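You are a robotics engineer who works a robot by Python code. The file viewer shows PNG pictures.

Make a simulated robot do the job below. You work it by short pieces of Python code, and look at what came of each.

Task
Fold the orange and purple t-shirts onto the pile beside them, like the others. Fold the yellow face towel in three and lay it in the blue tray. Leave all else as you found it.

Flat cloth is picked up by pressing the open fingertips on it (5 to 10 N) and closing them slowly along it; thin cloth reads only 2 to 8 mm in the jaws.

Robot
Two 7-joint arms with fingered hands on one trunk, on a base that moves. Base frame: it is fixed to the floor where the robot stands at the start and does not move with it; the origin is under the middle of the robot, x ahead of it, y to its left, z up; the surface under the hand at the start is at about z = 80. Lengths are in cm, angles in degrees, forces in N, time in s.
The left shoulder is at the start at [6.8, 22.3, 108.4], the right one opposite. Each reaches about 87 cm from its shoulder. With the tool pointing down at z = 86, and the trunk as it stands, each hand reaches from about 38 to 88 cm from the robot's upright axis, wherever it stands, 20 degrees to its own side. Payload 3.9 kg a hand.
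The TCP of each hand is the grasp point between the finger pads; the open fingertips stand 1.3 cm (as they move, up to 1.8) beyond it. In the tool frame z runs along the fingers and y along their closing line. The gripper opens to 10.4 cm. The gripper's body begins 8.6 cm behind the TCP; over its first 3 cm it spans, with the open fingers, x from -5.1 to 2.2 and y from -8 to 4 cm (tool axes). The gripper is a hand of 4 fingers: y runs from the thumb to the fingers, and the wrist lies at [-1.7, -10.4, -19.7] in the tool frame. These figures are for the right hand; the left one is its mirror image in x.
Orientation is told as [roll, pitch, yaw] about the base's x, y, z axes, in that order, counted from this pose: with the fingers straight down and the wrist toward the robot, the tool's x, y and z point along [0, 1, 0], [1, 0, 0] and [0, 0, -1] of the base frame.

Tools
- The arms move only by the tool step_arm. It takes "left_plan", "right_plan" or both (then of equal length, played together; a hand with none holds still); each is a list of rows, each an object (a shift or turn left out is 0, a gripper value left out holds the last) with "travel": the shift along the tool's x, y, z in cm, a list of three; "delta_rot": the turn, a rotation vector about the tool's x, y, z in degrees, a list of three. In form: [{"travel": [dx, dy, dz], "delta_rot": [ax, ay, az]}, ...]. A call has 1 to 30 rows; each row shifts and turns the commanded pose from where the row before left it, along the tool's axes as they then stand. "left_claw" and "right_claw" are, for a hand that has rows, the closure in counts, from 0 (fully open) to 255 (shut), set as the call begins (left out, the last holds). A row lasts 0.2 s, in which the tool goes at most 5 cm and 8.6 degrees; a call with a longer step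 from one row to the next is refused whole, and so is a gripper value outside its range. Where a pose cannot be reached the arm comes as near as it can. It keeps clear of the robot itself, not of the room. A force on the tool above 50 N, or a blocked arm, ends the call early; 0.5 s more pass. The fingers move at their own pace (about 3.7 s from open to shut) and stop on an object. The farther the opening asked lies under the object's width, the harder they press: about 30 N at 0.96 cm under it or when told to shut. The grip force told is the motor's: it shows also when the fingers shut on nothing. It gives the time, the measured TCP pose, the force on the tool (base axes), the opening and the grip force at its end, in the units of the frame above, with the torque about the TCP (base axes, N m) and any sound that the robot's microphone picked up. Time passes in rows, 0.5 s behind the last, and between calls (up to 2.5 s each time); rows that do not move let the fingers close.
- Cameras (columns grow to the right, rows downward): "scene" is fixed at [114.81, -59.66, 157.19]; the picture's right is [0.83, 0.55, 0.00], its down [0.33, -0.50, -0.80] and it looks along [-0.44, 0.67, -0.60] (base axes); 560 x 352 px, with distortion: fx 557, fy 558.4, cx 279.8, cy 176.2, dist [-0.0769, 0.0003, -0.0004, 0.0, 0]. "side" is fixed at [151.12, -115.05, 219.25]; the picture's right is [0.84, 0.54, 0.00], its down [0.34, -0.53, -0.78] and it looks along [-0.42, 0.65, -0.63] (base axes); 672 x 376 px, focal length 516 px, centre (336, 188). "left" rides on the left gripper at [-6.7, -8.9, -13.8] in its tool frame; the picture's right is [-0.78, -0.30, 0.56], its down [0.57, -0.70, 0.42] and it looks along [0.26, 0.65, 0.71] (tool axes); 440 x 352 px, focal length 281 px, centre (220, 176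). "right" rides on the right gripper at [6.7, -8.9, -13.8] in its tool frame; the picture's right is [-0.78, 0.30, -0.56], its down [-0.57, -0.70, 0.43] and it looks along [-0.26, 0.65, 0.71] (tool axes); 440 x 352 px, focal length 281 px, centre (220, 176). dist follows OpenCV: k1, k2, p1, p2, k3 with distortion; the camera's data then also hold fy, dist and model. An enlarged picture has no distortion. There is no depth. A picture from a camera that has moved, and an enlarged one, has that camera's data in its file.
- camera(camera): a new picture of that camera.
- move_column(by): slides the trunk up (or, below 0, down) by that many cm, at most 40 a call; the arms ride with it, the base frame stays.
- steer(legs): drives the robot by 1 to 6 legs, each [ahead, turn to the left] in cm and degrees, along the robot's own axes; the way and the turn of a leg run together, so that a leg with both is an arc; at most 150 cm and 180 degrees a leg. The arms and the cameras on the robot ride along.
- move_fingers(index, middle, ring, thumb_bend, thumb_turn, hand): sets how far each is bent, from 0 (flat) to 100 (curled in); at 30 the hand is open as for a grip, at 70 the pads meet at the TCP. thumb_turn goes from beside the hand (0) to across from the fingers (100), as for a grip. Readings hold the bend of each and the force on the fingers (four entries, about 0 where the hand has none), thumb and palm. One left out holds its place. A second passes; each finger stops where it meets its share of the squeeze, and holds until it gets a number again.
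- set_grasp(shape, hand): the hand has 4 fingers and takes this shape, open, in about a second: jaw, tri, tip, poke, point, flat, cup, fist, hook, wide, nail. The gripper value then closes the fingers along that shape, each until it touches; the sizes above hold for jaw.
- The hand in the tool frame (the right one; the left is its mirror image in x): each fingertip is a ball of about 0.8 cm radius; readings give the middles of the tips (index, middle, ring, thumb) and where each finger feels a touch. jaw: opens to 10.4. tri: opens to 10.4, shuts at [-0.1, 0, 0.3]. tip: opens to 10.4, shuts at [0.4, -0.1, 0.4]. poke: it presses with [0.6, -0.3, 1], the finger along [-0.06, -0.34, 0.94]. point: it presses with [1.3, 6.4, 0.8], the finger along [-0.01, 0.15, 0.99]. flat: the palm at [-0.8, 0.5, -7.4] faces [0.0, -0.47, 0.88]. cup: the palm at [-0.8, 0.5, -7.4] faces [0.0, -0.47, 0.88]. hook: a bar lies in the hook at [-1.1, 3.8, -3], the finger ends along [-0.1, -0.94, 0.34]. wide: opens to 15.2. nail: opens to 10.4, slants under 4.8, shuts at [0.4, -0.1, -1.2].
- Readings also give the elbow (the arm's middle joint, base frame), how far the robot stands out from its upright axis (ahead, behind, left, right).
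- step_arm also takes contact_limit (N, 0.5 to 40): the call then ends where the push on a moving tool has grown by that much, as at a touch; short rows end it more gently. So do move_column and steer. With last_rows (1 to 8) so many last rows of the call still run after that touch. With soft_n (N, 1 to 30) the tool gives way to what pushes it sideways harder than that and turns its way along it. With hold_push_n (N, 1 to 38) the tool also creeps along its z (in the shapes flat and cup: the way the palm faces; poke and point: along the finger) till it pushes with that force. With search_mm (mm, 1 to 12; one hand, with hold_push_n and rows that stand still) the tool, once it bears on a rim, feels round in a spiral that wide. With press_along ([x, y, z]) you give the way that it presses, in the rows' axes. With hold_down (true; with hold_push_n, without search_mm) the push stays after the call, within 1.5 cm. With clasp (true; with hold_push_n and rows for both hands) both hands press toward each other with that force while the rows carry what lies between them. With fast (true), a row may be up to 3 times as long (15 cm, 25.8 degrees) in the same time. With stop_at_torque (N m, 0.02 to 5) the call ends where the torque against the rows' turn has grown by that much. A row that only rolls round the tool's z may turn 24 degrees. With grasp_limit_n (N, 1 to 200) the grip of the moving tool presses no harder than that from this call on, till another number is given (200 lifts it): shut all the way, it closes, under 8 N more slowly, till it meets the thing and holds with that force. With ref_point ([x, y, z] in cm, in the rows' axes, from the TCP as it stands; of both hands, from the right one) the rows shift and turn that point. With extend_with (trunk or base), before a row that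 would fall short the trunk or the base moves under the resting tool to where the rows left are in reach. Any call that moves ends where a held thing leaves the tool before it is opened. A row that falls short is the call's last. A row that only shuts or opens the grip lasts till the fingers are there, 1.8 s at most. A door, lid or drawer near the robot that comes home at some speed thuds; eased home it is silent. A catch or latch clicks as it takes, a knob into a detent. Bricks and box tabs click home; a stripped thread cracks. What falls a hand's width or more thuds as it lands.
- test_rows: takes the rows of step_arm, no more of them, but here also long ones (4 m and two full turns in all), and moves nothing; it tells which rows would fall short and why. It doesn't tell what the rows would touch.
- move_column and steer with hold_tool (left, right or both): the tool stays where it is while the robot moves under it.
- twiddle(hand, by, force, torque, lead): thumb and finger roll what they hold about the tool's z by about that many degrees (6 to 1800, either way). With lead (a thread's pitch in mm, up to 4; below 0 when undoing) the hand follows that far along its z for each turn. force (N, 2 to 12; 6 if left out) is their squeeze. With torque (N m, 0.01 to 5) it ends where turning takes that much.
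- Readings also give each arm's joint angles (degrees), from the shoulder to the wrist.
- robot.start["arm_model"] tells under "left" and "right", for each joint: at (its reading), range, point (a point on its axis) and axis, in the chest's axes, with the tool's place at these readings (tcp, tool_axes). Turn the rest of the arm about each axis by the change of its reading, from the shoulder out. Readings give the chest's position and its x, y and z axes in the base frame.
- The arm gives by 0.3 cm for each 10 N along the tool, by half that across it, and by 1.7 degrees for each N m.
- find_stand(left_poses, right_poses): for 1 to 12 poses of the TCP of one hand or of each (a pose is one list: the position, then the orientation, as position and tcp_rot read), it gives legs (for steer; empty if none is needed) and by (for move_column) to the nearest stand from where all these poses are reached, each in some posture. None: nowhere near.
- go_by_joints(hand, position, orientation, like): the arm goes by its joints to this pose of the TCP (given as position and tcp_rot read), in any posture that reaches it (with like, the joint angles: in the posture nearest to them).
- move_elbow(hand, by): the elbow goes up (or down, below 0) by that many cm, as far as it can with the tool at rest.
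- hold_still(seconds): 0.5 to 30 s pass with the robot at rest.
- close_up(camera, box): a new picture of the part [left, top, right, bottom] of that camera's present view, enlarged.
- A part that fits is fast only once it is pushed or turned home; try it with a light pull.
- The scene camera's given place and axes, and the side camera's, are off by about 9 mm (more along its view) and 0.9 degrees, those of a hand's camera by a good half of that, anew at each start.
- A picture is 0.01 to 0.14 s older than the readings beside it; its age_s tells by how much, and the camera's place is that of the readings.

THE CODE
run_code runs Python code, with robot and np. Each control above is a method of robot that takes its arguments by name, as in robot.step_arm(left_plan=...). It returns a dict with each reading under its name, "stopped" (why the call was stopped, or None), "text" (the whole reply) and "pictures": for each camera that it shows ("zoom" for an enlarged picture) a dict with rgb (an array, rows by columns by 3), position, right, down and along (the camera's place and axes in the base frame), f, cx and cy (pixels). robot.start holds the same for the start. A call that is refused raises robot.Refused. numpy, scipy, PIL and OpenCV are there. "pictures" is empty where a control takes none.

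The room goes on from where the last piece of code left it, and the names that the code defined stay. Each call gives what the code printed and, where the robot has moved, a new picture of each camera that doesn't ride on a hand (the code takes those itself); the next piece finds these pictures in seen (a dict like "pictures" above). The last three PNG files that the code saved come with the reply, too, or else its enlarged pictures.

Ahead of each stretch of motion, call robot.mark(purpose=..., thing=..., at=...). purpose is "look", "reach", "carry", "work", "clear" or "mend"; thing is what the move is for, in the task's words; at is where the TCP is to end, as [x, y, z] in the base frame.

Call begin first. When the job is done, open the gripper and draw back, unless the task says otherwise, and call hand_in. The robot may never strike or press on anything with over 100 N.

Request:
begin()

```text
The code runs in /workdir/runs/start0.
time_s: 0.0
left_position: [39.79, 45.82, 98.06]
left_tcp_rot: [-0.4, -0.3, 0.0]
left_wrist_force: [0.0, 0.0, 0.0]
left_wrist_torque: [0.0, 0.0, 0.0]
left_width: 10.37
left_grasp_force: 0.1
left_shape: jaw
left_bend: [30.0, 30.0, 30.0, 30.0, 98.0]
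left_finger forces: [0.1, 0.0, 0.0, 0.1, 0.1, 0.0]
left_fingertips: [[-1.18, 5.86, 0.3], [1.09, 6.14, 0.43], [3.47, 5.96, 0.04], [-0.05, -6.04, 0.15]]
left_joint angles: [-5.7, 48.6, 43.9, 134.8, 65.6, -105.1, 11.5]
left_elbow: [6.61, 45.39, 90.71]
right_position: [58.79, -5.71, 96.52]
right_tcp_rot: [-0.4, 0.2, 0.2]
right_wrist_force: [0.0, 0.0, 0.0]
right_wrist_torque: [0.0, 0.0, 0.0]
right_width: 10.37
right_grasp_force: 0.1
right_shape: jaw
right_bend: [30.0, 30.0, 30.0, 30.0, 98.0]
right_finger forces: [0.0, 0.0, 0.0, 0.1, 0.1, 0.1]
right_fingertips: [[1.27, 5.9, 0.22], [-1.09, 5.92, 0.38], [-3.55, 5.95, -0.02], [-0.01, -6.0, 0.08]]
right_joint angles: [70.6, 49.9, -45.3, 98.5, -124.7, 89.8, -126.3]
right_elbow: [33.7, -37.09, 107.6]
trunk travel left (down, up): [-53.7, 40.3]
robot x, y, heading: [-0.07, -0.01, -0.1]
stands out: [66.0, 24.0, 53.0, 45.0]
chest position: [0.0, 0.0, 108.36]
chest axes: [[1.0, 0.0, -0.0002], [0.0, 1.0, -0.0001], [0.0002, 0.0001, 1.0]]
at 0 s; pictures: scene, side
```

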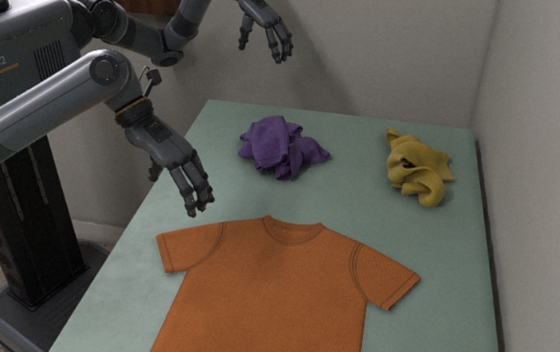

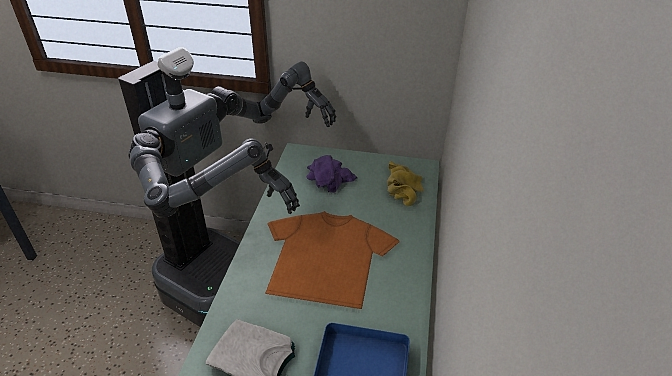

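```python
from PIL import Image
import cv2, json
print(robot.start.keys())
for k,v in robot.start['pictures'].items():
    print(k,{a:(b if a!='rgb' else b.shape) for a,b in v.items()})
print(robot.start['arm_model'])
def save(p,name,s=1):
    im=Image.fromarray(p['rgb'] if isinstance(p,dict) else p)
    if s!=1: im=im.resize((int(im.width*s),int(im.height*s)),Image.LANCZOS)
    im.save(name)
z1=robot.close_up(camera='side',box=[190,300,330,376])
print({a:(b if a!='rgb' else b.shape) for a,b in z1['pictures']['zoom'].items()})
save(z1['pictures']['zoom'],'a.png')
z2=robot.close_up(camera='side',box=[180,120,460,376])
save(z2['pictures']['zoom'],'b.png')
z3=robot.close_up(camera='scene',box=[220,90,480,230])
save(z3['pictures']['zoom'],'c.png')
```

```text
dict_keys(['stopped', 'text', 'time_s', 'left_position', 'left_tcp_rot', 'left_wrist_force', 'left_wrist_torque', 'left_width', 'left_grasp_force', 'left_shape', 'left_bend', 'left_finger forces', 'left_fingertips', 'left_joint angles', 'left_elbow', 'right_position', 'right_tcp_rot', 'right_wrist_force', 'right_wrist_torque', 'right_width', 'right_grasp_force', 'right_shape', 'right_bend', 'right_finger forces', 'right_fingertips', 'right_joint angles', 'right_elbow', 'trunk travel left (down, up)', 'robot x, y, heading', 'stands out', 'chest position', 'chest axes', 'pictures', 'arm_model'])
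scene {'position': array([114.81, -59.66, 157.19]), 'right': array([0.8328, 0.5536, 0.    ]), 'down': array([ 0.3314, -0.4986, -0.801 ]), 'along': array([-0.4434,  0.6671, -0.5987]), 'f': 557.0, 'cx': 279.8, 'cy': 176.2, 'fy': 558.4, 'dist': array([-0.0769,  0.0003, -0.0004,  0.    ,  0.    ]), 'model': 'radial', 'age_s': 0.066, 'rgb': (352, 560, 3)}
right {'position': array([ 49.88,   1.04, 110.15]), 'right': array([ 0.3012, -0.771 ,  0.561 ]), 'down': array([-0.7006, -0.578 , -0.4183]), 'along': array([ 0.6469, -0.2671, -0.7143]), 'f': 281.2, 'cx': 220.0, 'cy': 176.0, 'age_s': 0.018, 'rgb': (352, 440, 3)}
left {'position': array([ 30.77,  39.15, 111.85]), 'right': array([-0.2921, -0.7803, -0.553 ]), 'down': array([-0.6999,  0.5684, -0.4324]), 'along': array([ 0.6517,  0.2607, -0.7122]), 'f': 281.2, 'cx': 220.0, 'cy': 176.0, 'age_s': 0.024, 'rgb': (352, 440, 3)}
side {'position': array([ 151.12, -115.05,  219.25]), 'right': array([0.8395, 0.5434, 0.    ]), 'down': array([ 0.3419, -0.5283, -0.7772]), 'along': array([-0.4223,  0.6524, -0.6293]), 'f': 516.5, 'cx': 336.0, 'cy': 188.0, 'age_s': 0.095, 'rgb': (376, 672, 3)}
{'left': {'at': [-5.67, 48.63, 43.89, 134.77, 65.59, -105.14, 11.53], 'range': [[-66.0, 170.0], [-23.0, 147.0], [-147.0, 147.0], [2.0, 144.0], [-164.0, 164.0], [-115.0, 115.0], [-172.0, 172.0]], 'point': [[6.98, 15.34, 0.01], [6.78, 22.29, 0.02], [6.05, 28.79, -5.68], [6.59, 45.39, -17.63], [14.47, 45.94, -9.54], [29.2, 47.64, 9.3], [32.54, 47.61, 4.93]], 'axis': [[0.0, -0.9553, -0.2956], [0.9951, 0.0292, -0.0943], [0.0842, -0.7493, 0.6568], [0.6528, -0.4565, -0.6045], [-0.5938, 0.1872, -0.7826], [-0.1585, -0.9807, -0.1143], [-0.6064, 0.0054, 0.7951]], 'slides': [False, False, False, False, False, False, False], 'tcp': [39.76, 45.82, -10.28], 'tool_axes':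 [[-0.0004, 1.0, -0.0071], [1.0, 0.0005, 0.0058], [0.0058, -0.0071, -1.0]]}, 'right': {'at': [70.58, 49.94, -45.3, 98.48, -124.74, 89.83, -126.26], 'range': [[-66.0, 170.0], [-23.0, 147.0], [-147.0, 147.0], [2.0, 144.0], [-164.0, 164.0], [-115.0, 115.0], [-172.0, 172.0]], 'point': [[6.98, -15.37, 0.01], [8.92, -21.91, 1.32], [15.8, -27.11, 0.39], [33.64, -37.07, -0.79], [41.39, -29.68, 2.83], [48.37, -7.3, 7.88], [51.67, -7.32, 3.48]], 'axis': [[0.0, -0.9554, 0.2954], [-0.3323, -0.2786, -0.9011], [0.7933, -0.5994, -0.1072], [-0.1227, -0.3298, 0.9361], [0.4729, 0.8098, 0.3473], [-0.6471, 0.5867, -0.4869], [0.5994, -0.0031, -0.8004]], 'slides': [False, False, False, False, False, False, False], 'tcp': [58.75, -5.71, -11.81], 'tool_axes': [[-0.0028, 1.0, -0.006], [1.0, 0.0028, -0.003], [-0.003, -0.006, -1.0]]}}
{'position': array([ 151.12, -115.05,  219.25]), 'right': array([0.8395, 0.5434, 0.    ]), 'down': array([ 0.3419, -0.5283, -0.7772]), 'along': array([-0.4223,  0.6524, -0.6293]), 'f': 2479.3, 'cx': 700.8, 'cy': -526.4, 'age_s': 0.095, 'rgb': (376, 672, 3)}
at 0 s; pictures: a.png, b.png, c.png
```

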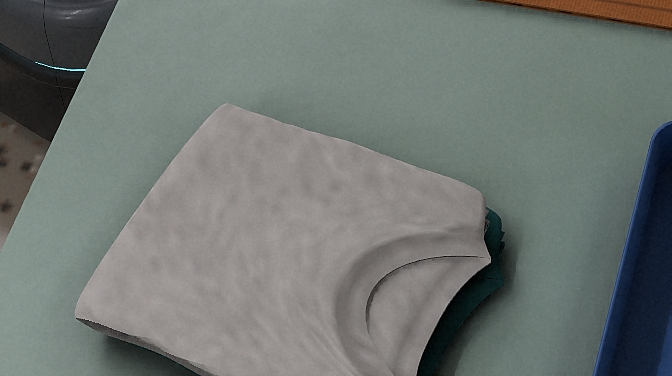

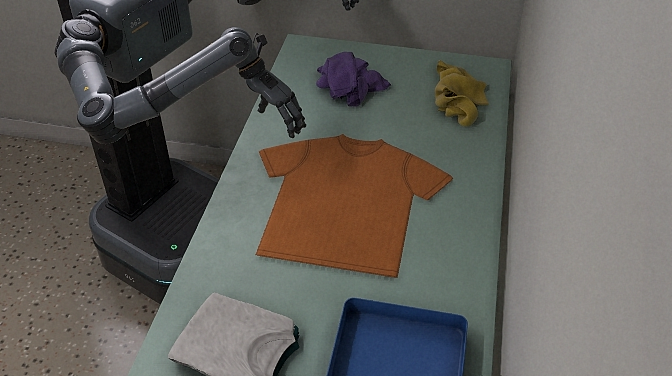

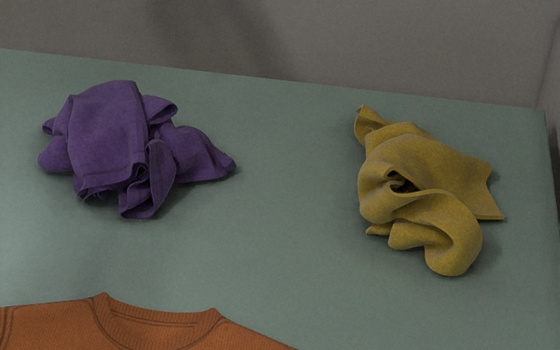

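```python
def proj(p,P):
    P=np.asarray(P,float); d=P-p['position']
    x=d@p['right']; y=d@p['down']; z=d@p['along']
    u=x/z; v=y/z
    if 'dist' in p and p['dist'] is not None:
        k1,k2,p1,p2,k3=p['dist']; r2=u*u+v*v
        s=1+k1*r2+k2*r2*r2+k3*r2**3
        u,v=u*s+2*p1*u*v+p2*(r2+2*u*u), v*s+p1*(r2+2*v*v)+2*p2*u*v
    return np.stack([p['cx']+p['f']*u, p['cy']+p.get('fy',p['f'])*v],-1)
def ray(p,uv):
    u=(uv[0]-p['cx'])/p['f']; v=(uv[1]-p['cy'])/p.get('fy',p['f'])
    if 'dist' in p and p['dist'] is not None:
        K=np.eye(3)
        q=cv2.undistortPoints(np.array([[[u,v]]],float),K,np.array(p['dist'],float))[0,0]; u,v=q
    d=p['along']+u*p['right']+v*p['down']
    return d/np.linalg.norm(d)
def bp(p,uv,z=80.):
    d=ray(p,uv); t=(z-p['position'][2])/d[2]
    return p['position']+t*d
def tri(obs):
    A=np.zeros((3,3)); b=np.zeros(3)
    for p,uv in obs:
        d=ray(p,uv); M=np.eye(3)-np.outer(d,d); A+=M; b+=M@p['position']
    X=np.linalg.solve(A,b)
    return X,[float(np.linalg.norm(np.cross(X-p['position'],ray(p,uv)))) for p,uv in obs]
def topview(p,xr=(30,120),yr=(-90,60),z=80.,s=6,grid=True):
    # image: up = +x, left = +y
    W=int((yr[1]-yr[0])*s); H=int((xr[1]-xr[0])*s)
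    ys=yr[1]-(np.arange(W)+.5)/s; xs=xr[1]-(np.arange(H)+.5)/s
    X,Y=np.meshgrid(xs,ys,indexing='ij')
    P=np.stack([X,Y,np.full_like(X,z)],-1)
    uv=proj(p,P).astype(np.float32)
    behind=((P-p['position'])@p['along'])<=0
    uv[behind]=-10
    im=cv2.remap(np.ascontiguousarray(p['rgb']),uv[...,0]-.5,uv[...,1]-.5,cv2.INTER_CUBIC)
    if grid: im=addgrid(im,xr,yr,s)
    return im
def addgrid(im,xr,yr,s,st=10):
    im=np.ascontiguousarray(im); o=im.copy()
    for x in range(int(np.ceil(xr[0]/st)*st),int(xr[1])+1,st):
        r=int((xr[1]-x)*s); cv2.line(o,(0,r),(im.shape[1],r),(255,255,255),1)
    for y in range(int(np.ceil(yr[0]/st)*st),int(yr[1])+1,st):
        c=int((yr[1]-y)*s); cv2.line(o,(c,0),(c,im.shape[0]),(255,255,255),1)
    im=cv2.addWeighted(im,.75,o,.25,0)
    for x in range(int(np.ceil(xr[0]/st)*st),int(xr[1])+1,st):
        r=int((xr[1]-x)*s); cv2.putText(im,str(x),(2,r-2),0,.4,(255,255,0),1)
    for y in range(int(np.ceil(yr[0]/st)*st),int(yr[1])+1,st):
        c=int((yr[1]-y)*s); cv2.putText(im,str(y),(c+2,12),0,.4,(255,255,0),1)
    return im
S0=robot.start['pictures']
save(topview(S0['scene'],xr=(25,125),yr=(-100,70),s=6),'a.png')
save(topview(z2['pictures']['zoom'],xr=(25,125),yr=(-100,70),s=6),'b.png')
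save(np.hstack([S0['left']['rgb'],S0['right']['rgb']]),'c.png',1.5)
```

```text
at 0 s; pictures: a.png, b.png, c.png
```

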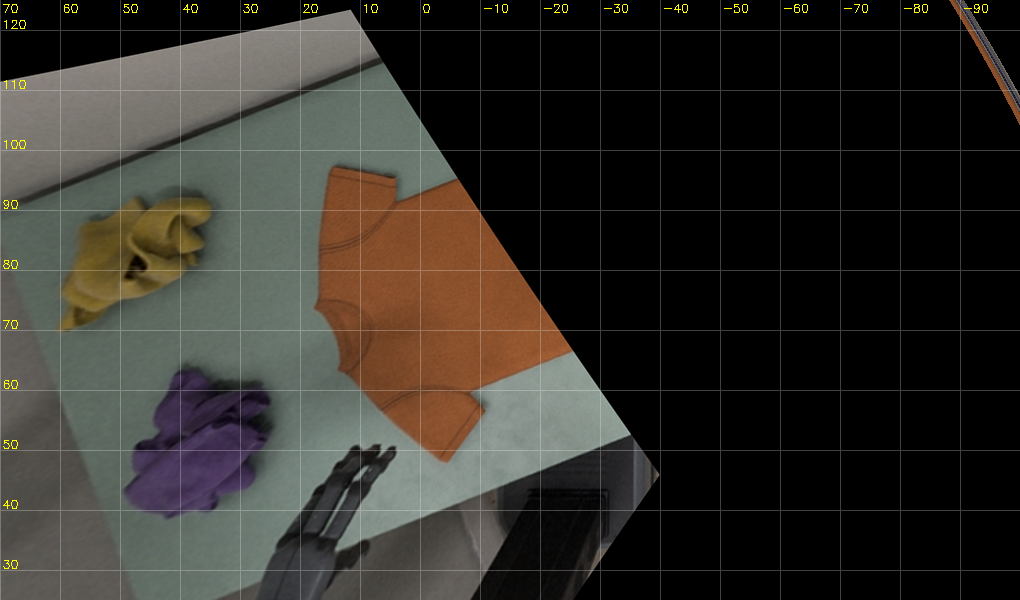

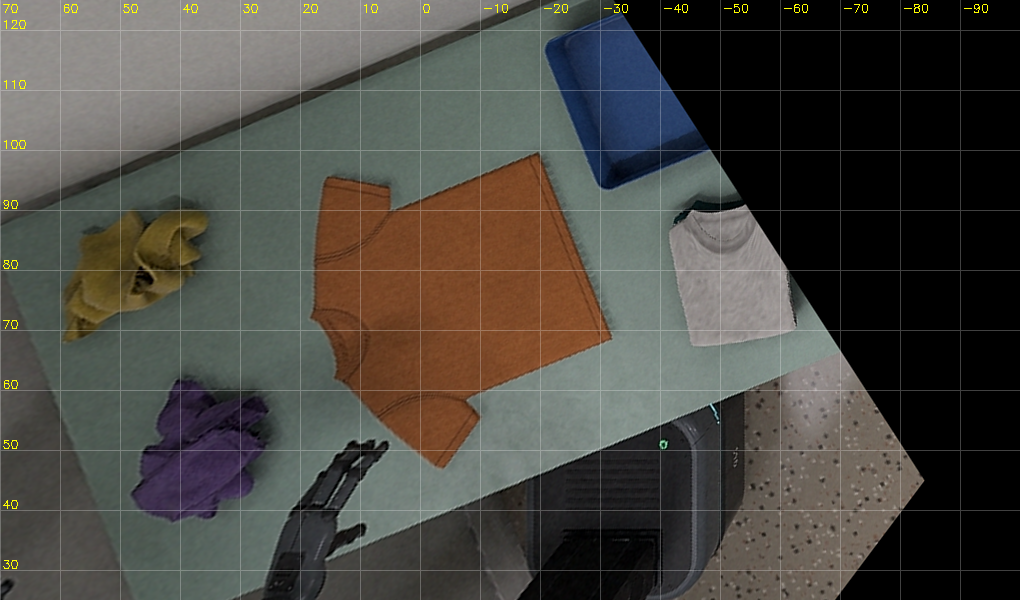

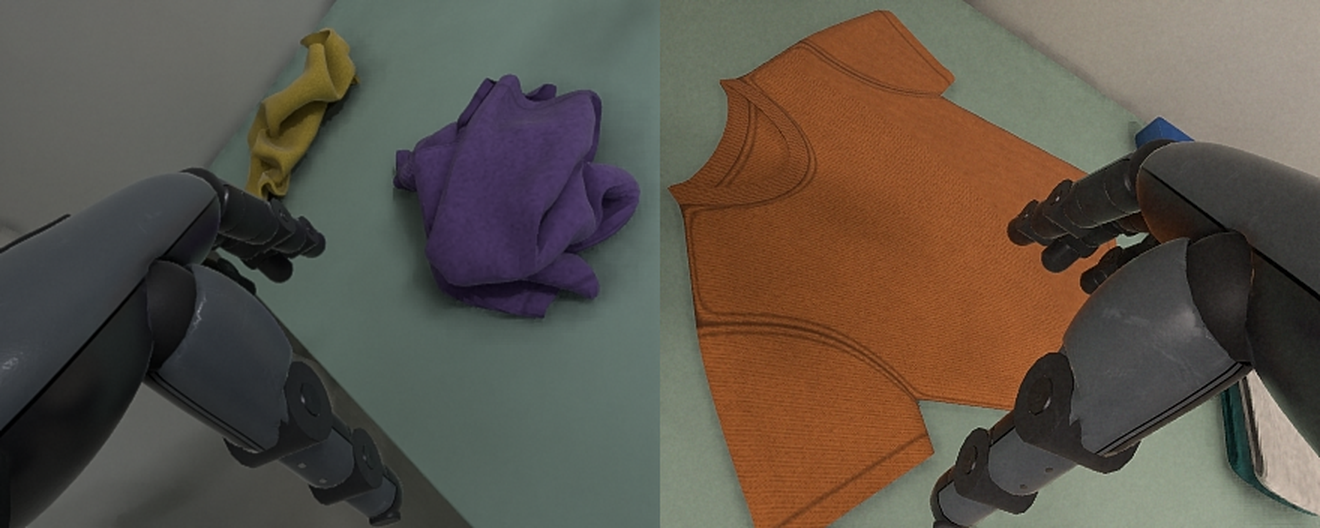

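```python
import time
def zoom(cam,box):
    return robot.close_up(camera=cam,box=[float(b) for b in box])['pictures']['zoom']
a=zoom('side',[195,310,310,376]); save(a,'a.png',1.5)
b=zoom('side',[100,200,300,376]); save(b,'b.png',1.5)
c=zoom('right',[340,230,440,352]); save(c,'c.png',2)
print(a['rgb'].shape,b['rgb'].shape,c['rgb'].shape)
```

```text
(376, 672, 3) (376, 672, 3) (352, 440, 3)
at 0 s; pictures: a.png, b.png, c.png
```

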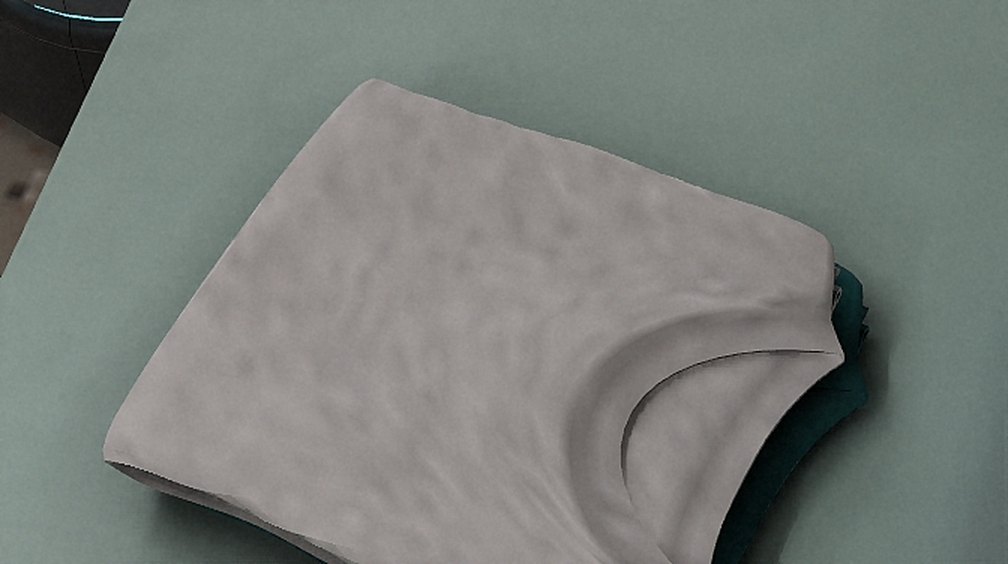

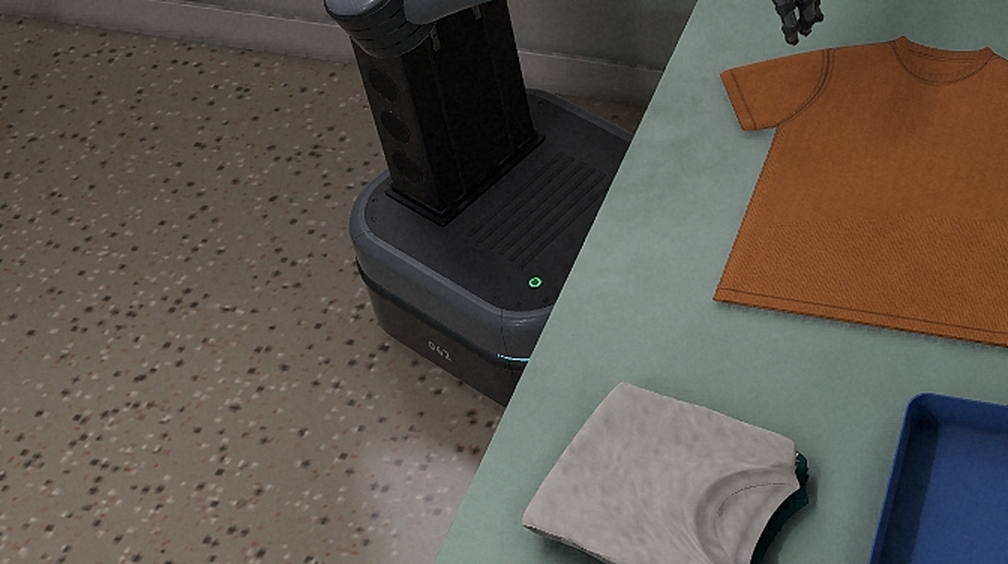

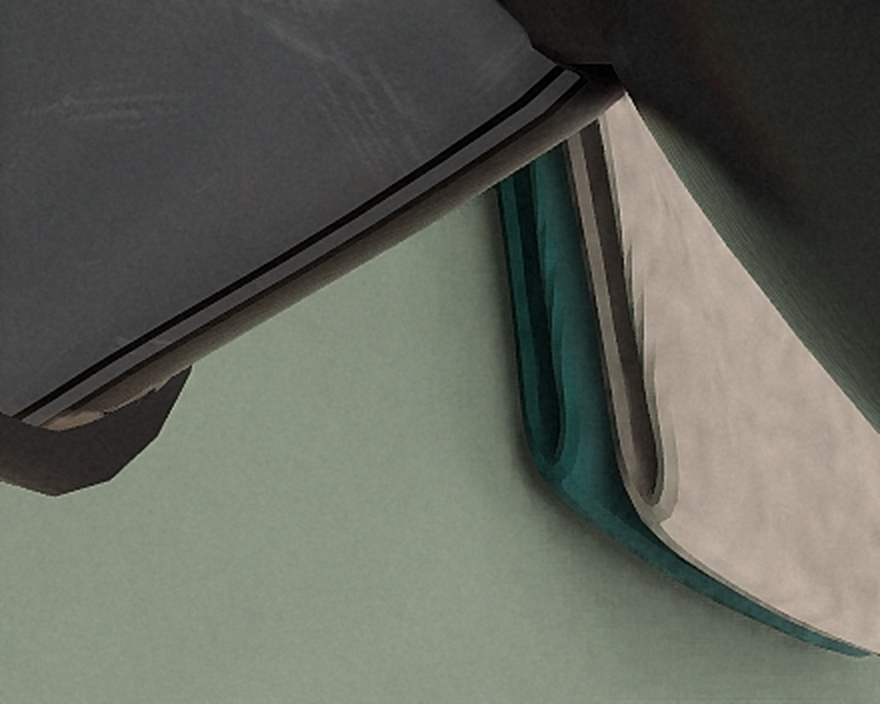

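```python
def hires(cam,n=3,box=None):
    """sharp mosaic of a camera's view as one pinhole picture"""
    base=robot.camera(camera=cam)['pictures'][cam]
    H,W=base['rgb'].shape[:2]
    if box is None: box=[0,0,W,H]
    tw,th=W/n,H/n
    nx=int(np.ceil((box[2]-box[0])/(tw*0.96)-1e-6)); ny=int(np.ceil((box[3]-box[1])/(th*0.96)-1e-6))
    f=base['f']*n
    out=np.zeros((int((box[3]-box[1])*n),int((box[2]-box[0])*n),3),np.uint8)
    cx=(base['cx']-box[0])*n; cy=(base['cy']-box[1])*n
    U,V=np.meshgrid(np.arange(out.shape[1])+.5,np.arange(out.shape[0])+.5)
    best=np.full(out.shape[:2],-1e9)
    for x0 in np.linspace(box[0],max(box[0],box[2]-tw),nx):
        for y0 in np.linspace(box[1],max(box[1],box[3]-th),ny):
            x0c=min(x0,W-tw); y0c=min(y0,H-th)
            z=zoom(cam,[x0c,y0c,x0c+tw,y0c+th])
            u=((U-cx)/f*z['f']+z['cx']).astype(np.float32); v=((V-cy)/f*z.get('fy',z['f'])+z['cy']).astype(np.float32)
            sc=np.minimum(np.minimum(u,W-u),np.minimum(v,H-v))
            m=(sc>best)&(sc>0)
            im=cv2.remap(np.ascontiguousarray(z['rgb']),u-.5,v-.5,cv2.INTER_LINEAR,borderMode=cv2.BORDER_REPLICATE)
            out[m]=im[m]; best[m]=sc[m]
    return dict(rgb=out,position=z['position'],right=z['right'],down=z['down'],along=z['along'],f=f,cx=cx,cy=cy,cam=cam)
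t=time.time()
Hs=hires('scene',2); Hd=hires('side',4,[180,40,460,376]); Hr=hires('right',2); Hl=hires('left',2)
print(time.time()-t)
save(Hs,'a.png'); save(Hd,'b.png'); save(Hr,'c.png')
```

```text
13.837154626846313
at 0 s; pictures: a.png, b.png, c.png
```

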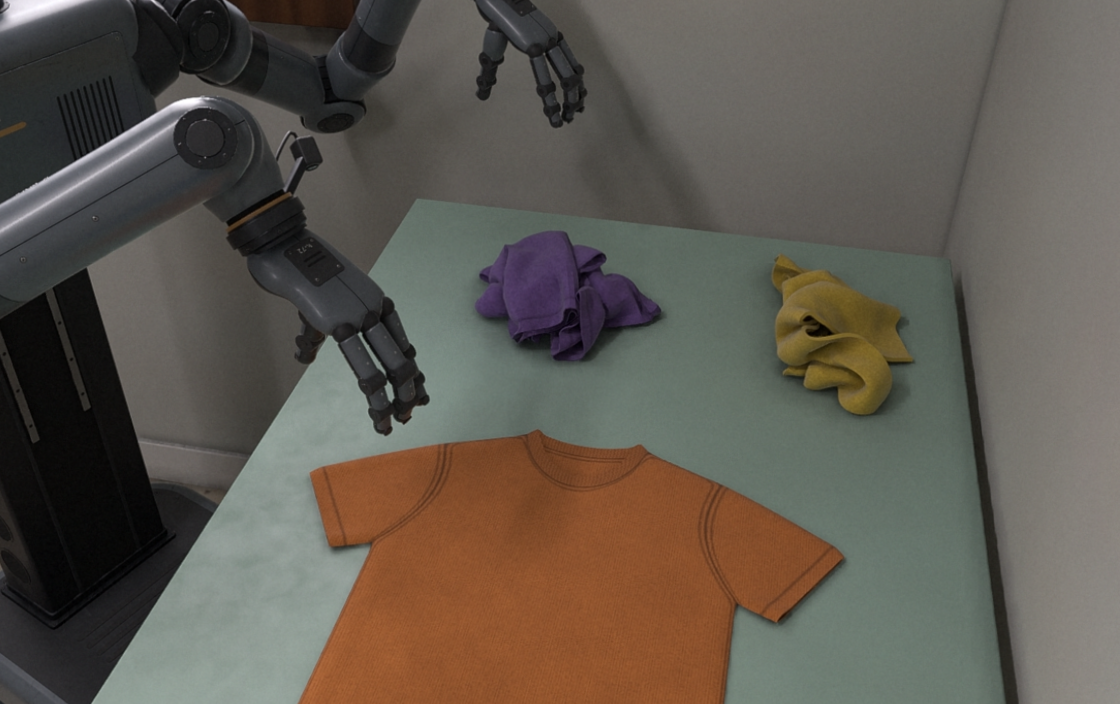

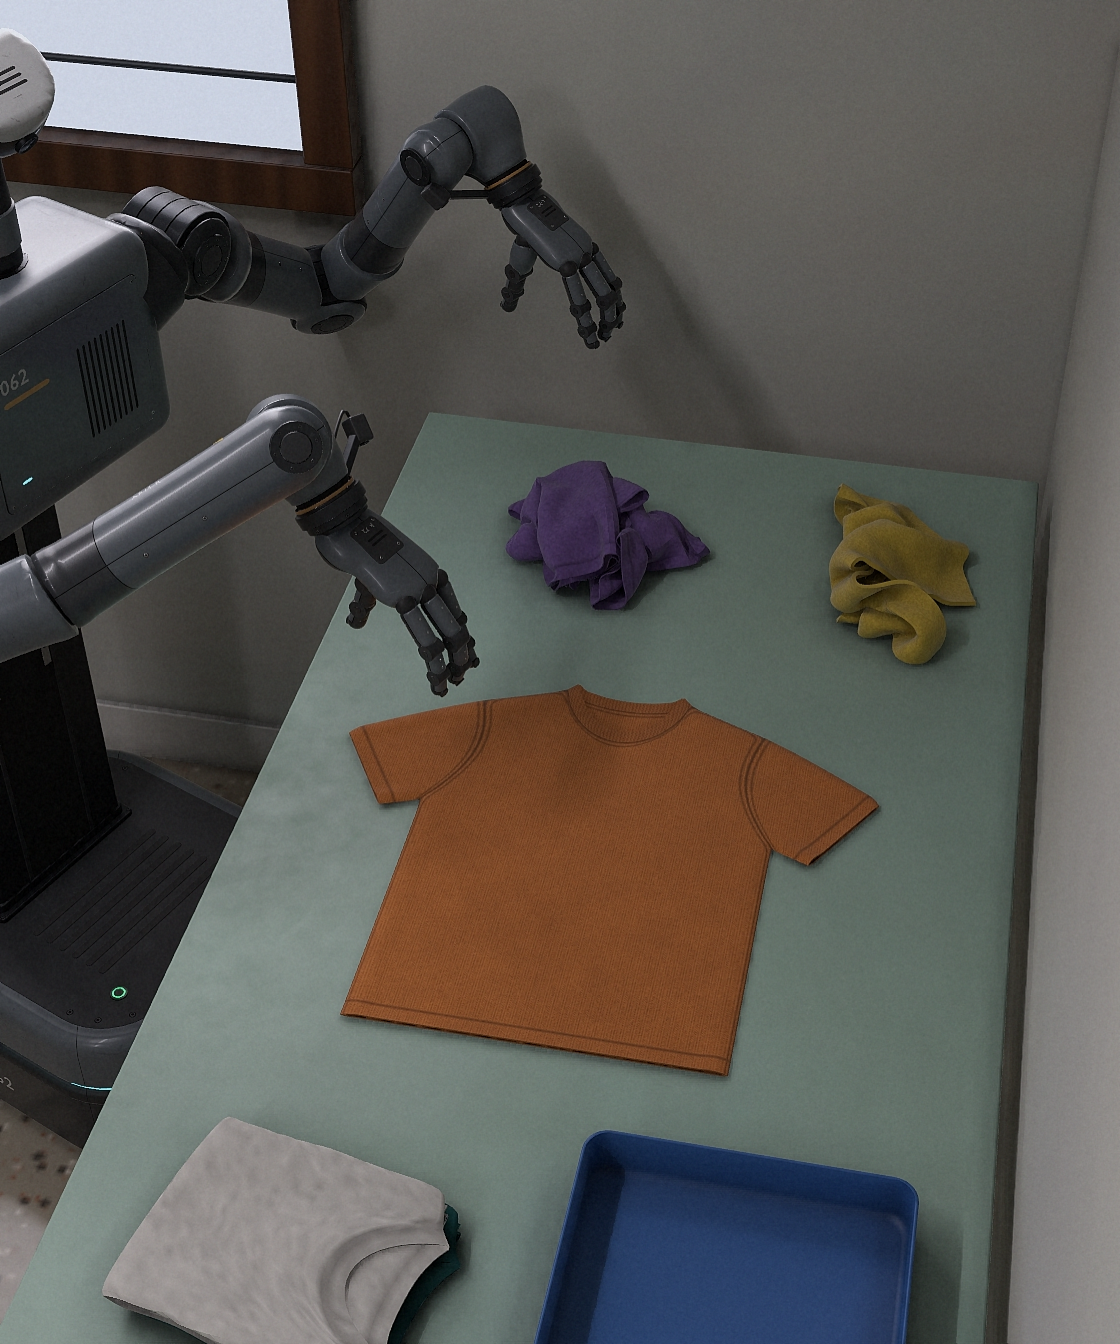

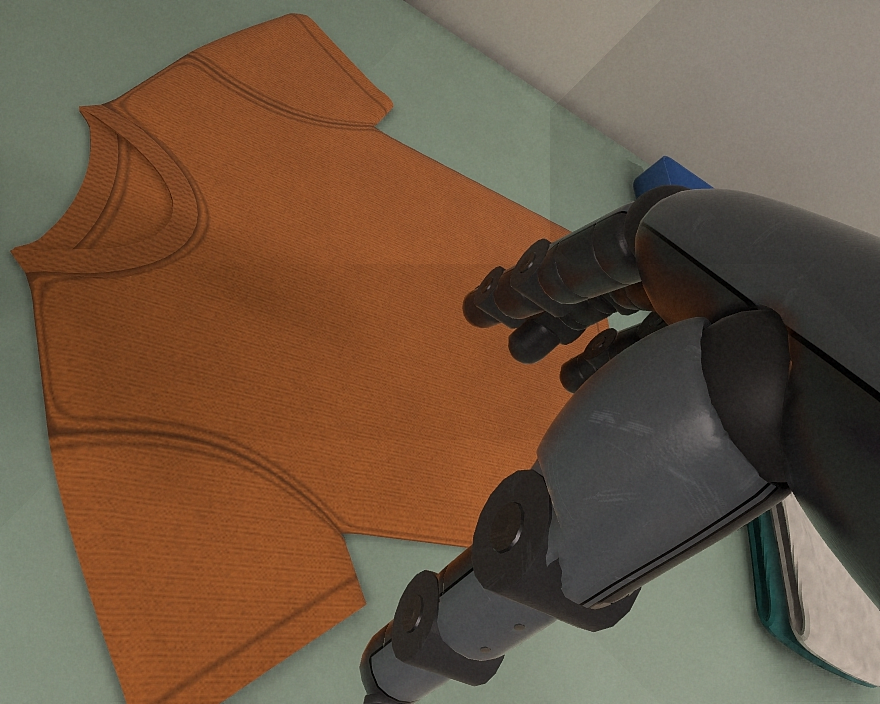

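```python
from scipy.spatial.transform import Rotation as Rot
from scipy.optimize import least_squares
R0=np.array([[0,1,0],[1,0,0],[0,0,-1.]]).T
def Rm(rpy): return Rot.from_euler('xyz',rpy,degrees=True).as_matrix()@R0
def rpy_of(R): return Rot.from_matrix(R@R0.T).as_euler('xyz',degrees=True)
st=robot.start
def tipsW(r,h): return np.array(r[h+'_position'])+np.array(r[h+'_fingertips'])@Rm(r[h+'_tcp_rot']).T
TR=tipsW(st,'right'); TL=tipsW(st,'left')
def crop(p,c,r=40,s=4,marks=()):
    x,y=int(c[0]),int(c[1]); im=np.pad(p['rgb'],((r,r),(r,r),(0,0)))[y:y+2*r,x:x+2*r]
    im=np.clip((im/255.)**0.7*255,0,255).astype(np.uint8)
    im=cv2.resize(im,None,fx=s,fy=s,interpolation=cv2.INTER_CUBIC)
    for m in marks:
        cv2.drawMarker(im,(int((m[0]-x+r)*s),int((m[1]-y+r)*s)),(0,255,0),cv2.MARKER_CROSS,10,1)
    return im
for nm,p in (('scene',Hs),('side',Hd)):
    print(nm,np.round(proj(p,TR)),np.round(proj(p,TL)))
print(np.round(proj(Hr,TR)),np.round(proj(Hl,TL)))
rows=[]
for p in (Hs,Hd):
    rows.append(np.hstack([crop(p,proj(p,T[i]),40,4,proj(p,T)) for T in (TR,TL) for i in (1,3)]))
save(np.vstack(rows),'a.png'); save(Hl,'b.png')
```

```text
scene [[429. 407.]
 [412. 423.]
 [393. 435.]
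 [316. 366.]] [[561. 128.]
 [573. 123.]
 [582. 113.]
 [488. 102.]]
side [[486. 676.]
 [471. 692.]
 [454. 704.]
 [372. 636.]] [[608. 353.]
 [621. 346.]
 [632. 333.]
 [524. 317.]]
[[464. 314.]
 [508. 352.]
 [562. 383.]
 [374. 670.]] [[417. 320.]
 [373. 350.]
 [323. 384.]
 [510. 671.]]
at 0 s; pictures: a.png, b.png
```

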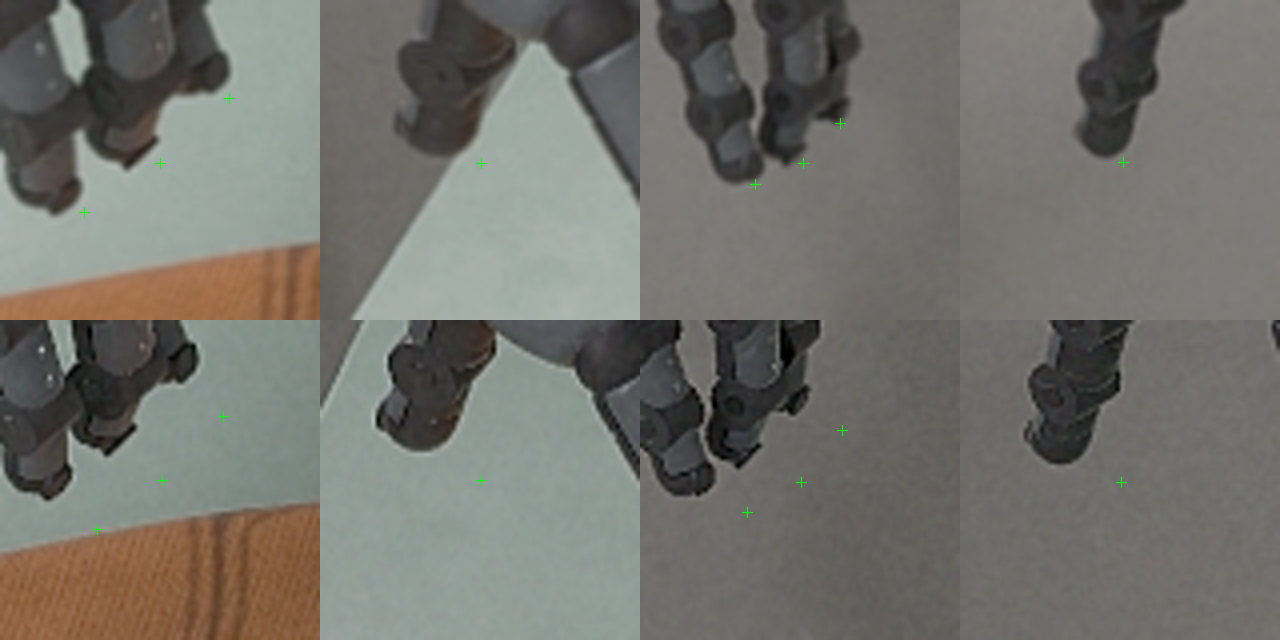

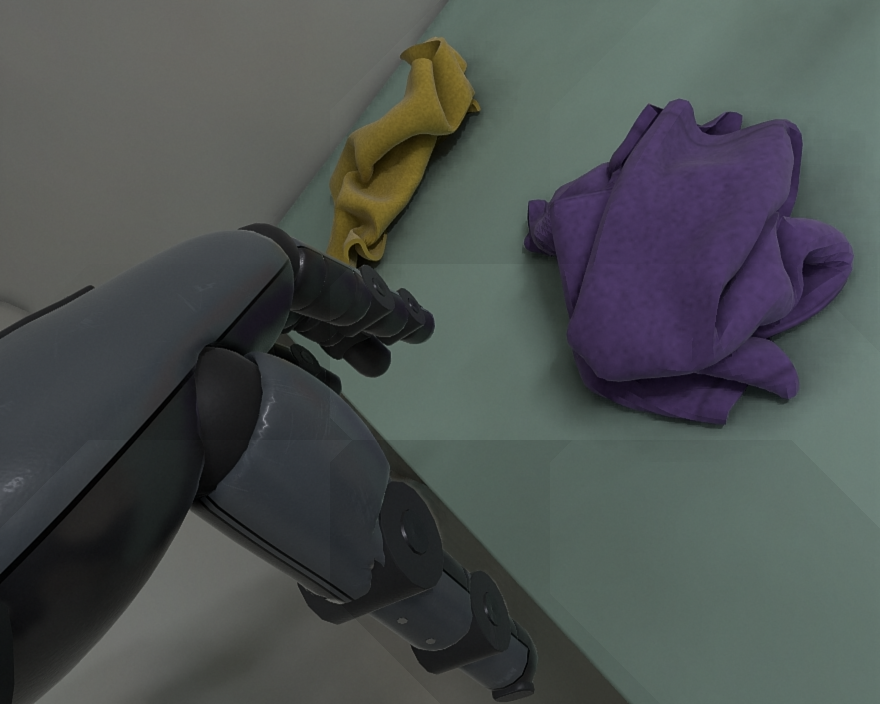

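```python
CAL={k:np.zeros(6) for k in ('scene','side','left','right')}
def corr(p,cam=None,c=None):
    cam=cam or p['cam']; c=CAL[cam] if c is None else c
    M=np.stack([p['right'],p['down'],p['along']],1)
    M2=M@Rot.from_rotvec(np.radians(c[3:])).as_matrix()
    q=dict(p); q['position']=p['position']+M@c[:3]; q['right'],q['down'],q['along']=M2.T; q['cam']=cam
    return q
pts={ # scene, side, right
'cn':((537,430),(578,685),(11,251)),'cf':((641,445),(684,699),(80,108)),'an':((372,543),(420,798),(342,533)),
'sn_lo':((331,548),(381,803),(366,603)),'sn_up':((310,473),(349,733),None),'af':((736,603),(771,849),(377,126)),
'sf_lo':((777,622),(807,864),(393,104)),'sf_up':((844,558),(879,805),(306,14)),
't1':((417,199),(429,413),None),'t2':((949,258),(1037,483),None)}
names=list(pts); cams=['scene','side','right','left']; PP=dict(scene=Hs,side=Hd,right=Hr,left=Hl)
tipobs=[('scene',TR[2],proj(Hs,TR[2])+[-9.7,-8]),('scene',TR[3],proj(Hs,TR[3])+[-10.2,-9.5]),('scene',TL[0],proj(Hs,TL[0])+[-4.5,-6]),('scene',TL[3],proj(Hs,TL[3])+[-4.5,-7.2]),
('side',TR[3],proj(Hd,TR[3])+[-15.2,-15.5]),('side',TR[1],proj(Hd,TR[1])+[-15,-14]),('side',TL[0],proj(Hd,TL[0])+[-15,-11]),('side',TL[3],proj(Hd,TL[3])+[-15.2,-11.2]),
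('right',TR[0],np.array([480,308])),('right',TR[1],np.array([526,346])),('right',TR[2],np.array([576,376])),('left',TL[0],np.array([417,326])),('left',TL[1],np.array([372,358]))]
def res(x):
    C={c:x[6*i:6*i+6] for i,c in enumerate(cams)}; zt=x[24]; XY=x[25:].reshape(-1,2); r=[]
    Q={c:corr(PP[c],c,C[c]) for c in cams}
    for n,xy in zip(names,XY):
        P=np.array([*xy,zt+(0 if n[0]=='t' else .4)])
        for c,uv in zip(cams,pts[n]):
            if uv is not None: r+=list((proj(Q[c],P)-uv)/(2. if c=='right' else 1.2))
    for c,P,uv in tipobs: r+=list((proj(Q[c],P)-uv)/3.)
    for c in cams:
        s=1 if c in('scene','side') else .55
        r+=list(C[c][:3]/(s*np.array([.5,.5,.9])))+list(C[c][3:]/(.6*s))
    r.append((zt-80)/.7)
    return np.array(r)
x0=np.r_[np.zeros(24),80,np.concatenate([bp(Hs,pts[n][0])[:2] for n in names])]
sol=least_squares(res,x0); x=sol.x
for i,c in enumerate(cams): CAL[c]=x[6*i:6*i+6]; print(c,np.round(CAL[c],2))
print('zt',x[24],'rms',np.sqrt(np.mean(sol.fun**2))); print(np.round(sol.fun,1))
for n,xy in zip(names,x[25:].reshape(-1,2)): print(n,np.round(xy,1))
D=corr(Hd); ZT=x[24]
e1=bp(D,(429,413),ZT); e2=bp(D,(0,1335),ZT); print(e1,e2,np.degrees(np.arctan2(*(e1-e2)[1::-1]))-90)
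e3=bp(D,(1037,483),ZT); e4=bp(D,(985,1340),ZT); print(e3,e4,np.degrees(np.arctan2(*(e3-e4)[1::-1]))-90)
```

```text
scene [ 0.42  0.08  0.95 -0.24  0.12 -0.39]
side [ 0.01  0.46 -0.91 -0.24  0.43 -0.09]
right [-0.4   0.1   0.25 -0.32 -0.42  0.17]
left [ 0.01 -0.21  0.03  0.12  0.01  0.01]
zt 80.01689412122899 rms 0.48526821614047627
[ 0.  -0.3 -0.3 -0.4  0.3 -0.2 -0.6 -0.2 -0.3 -0.3  0.6 -1.   0.4 -0.8
  0.1 -0.1  0.8  0.4  0.4  0.1 -0.2  1.  -0.7  0.2 -0.3  0.4  0.3 -0.4
  0.1  0.3 -0.1 -0.2 -0.2  0.  -0.2 -0.1  0.6  0.4 -0.7  1.   0.4 -0.3
 -0.4  0.8 -0.5 -0.  -0.3  0.   0.3 -0.   0.   0.6 -0.  -0.5  0.   0.7
  0.2  0.8  0.1 -0.4  0.  -0.2  0.2  0.4 -0.  -0.1 -0.  -0.3  0.1 -0.3
 -0.4 -0.1 -0.8 -0.1  0.5  0.4 -0.1  0.1  0.1 -0.4  0.8  0.2  1.1 -0.4
  0.2 -0.7  0.   0.9 -1.  -0.4  0.7 -0.1 -1.4  0.4  0.5 -1.  -1.3  0.5
  0.  -0.8  0.1  0.4  0.   0.   0. ]
cn [64.6 13. ]
cf [74.6 17. ]
an [61.  -8.6]
sn_lo [ 58.3 -11.2]
sn_up [49.7 -5.1]
af [92.1  3.8]
sf_lo [95.9  3.9]
sf_up [97.9 14.2]
t1 [22.6 44.1]
t2 [89.2 70.8]
[22.57328524 44.09477468 80.01689412] [ 68.43355411 -69.94788824  80.01689412] 21.906665699475298
[89.2165392  70.69701885 80.01689412] [129.86874295 -30.77672493  80.01689412] 21.83192559401911
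at 0 s; pictures: none, as the robot has not moved
```

```python
TH=21.87; RT=Rot.from_euler('z',TH,degrees=True).as_matrix()
def T2B(p): return np.asarray(p,float)@RT.T
def B2T(p): return np.asarray(p,float)@RT
def inT(p,cam=None):
    q=corr(p,cam)
    for k in ('position','right','down','along'): q[k]=B2T(q[k])
    return q
def shot(cam,n=2,box=None): return inT(hires(cam,n,box),cam)
def gam(im,g=0.75): return np.clip((im/255.)**g*255,0,255).astype(np.uint8)
D=inT(Hd); Sc=inT(Hs)
save(gam(topview(D,xr=(30,115),yr=(-105,40),s=9,z=80.3)),'a.png')
for n,uv in dict(hemN=(341,1014),hemF=(727,1075),shN=(485,700),shF=(763,738),cn=(578,685),cf=(684,699),an=(420,798),af=(771,849),snlo=(381,803),snup=(349,733),sflo=(807,864),sfup=(879,805)).items(): print(n,np.round(bp(D,uv,80.4),1))
for z in (83,84,85,86):
    print(z,[np.round(bp(D,uv,z)[:2],1) for uv in [(229,1117),(104,1296),(443,1192),(449,1245)]])
print('tray',[ (z,np.round(bp(D,(590,1133),z)[:2],1),np.round(bp(D,(917,1185),z)[:2],1)) for z in (84,86,88)])
# left wall foot
print('wall foot',bp(D,(120,730),0),bp(D,(250,765),0), 'base',[np.round(bp(D,uv,z),1) for z in (25,) for uv in [(120,992),(130,752),(70,1050)]])
Lc=inT(Hl,'left'); Rc=inT(Hr,'right')
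save(gam(topview(Rc,xr=(30,115),yr=(-105,40),s=9,z=80.3)),'b.png')
full=shot('side',2); save(gam(full['rgb']),'c.png')
```

```text
hemN [ 53.6 -57.   80.4]
hemF [ 86.7 -57.   80.4]
shN [ 56.1 -16.1  80.4]
shF [ 84.2 -16.2  80.4]
cn [ 64.8 -12.1  80.4]
cf [ 75.6 -12.1  80.4]
an [ 53.4 -30.7  80.4]
af [ 86.9 -30.8  80.4]
snlo [ 49.9 -32.   80.4]
snup [ 44.2 -23.3  80.4]
sflo [ 90.4 -32.1  80.4]
sfup [ 96.2 -23.2  80.4]
83 [array([ 48.7, -70.7]), array([ 44.9, -87.6]), array([ 67.1, -74.2]), array([ 68.8, -78.6])]
84 [array([ 49. , -71.4]), array([ 45.3, -88.1]), array([ 67.4, -74.8]), array([ 69. , -79.2])]
85 [array([ 49.4, -72. ]), array([ 45.7, -88.7]), array([ 67.6, -75.5]), array([ 69.2, -79.8])]
86 [array([ 49.7, -72.7]), array([ 46.1, -89.3]), array([ 67.8, -76.1]), array([ 69.4, -80.5])]
tray [(84, array([ 77.3, -67.4]), array([102.9, -67.3])), (86, array([ 77.6, -68.8]), array([102.8, -68.7])), (88, array([ 77.9, -70.2]), array([102.7, -70.1]))]
wall foot [-2.16351579e+01  5.18657036e+01  2.84217094e-14] [ 0.61746166 48.31531056  0.        ] base [array([  9. , -16.2,  25. ]), array([-5.1, 23.4, 25. ]), array([  6.5, -25.5,  25. ])]
at 0 s; pictures: a.png, b.png, c.png
```

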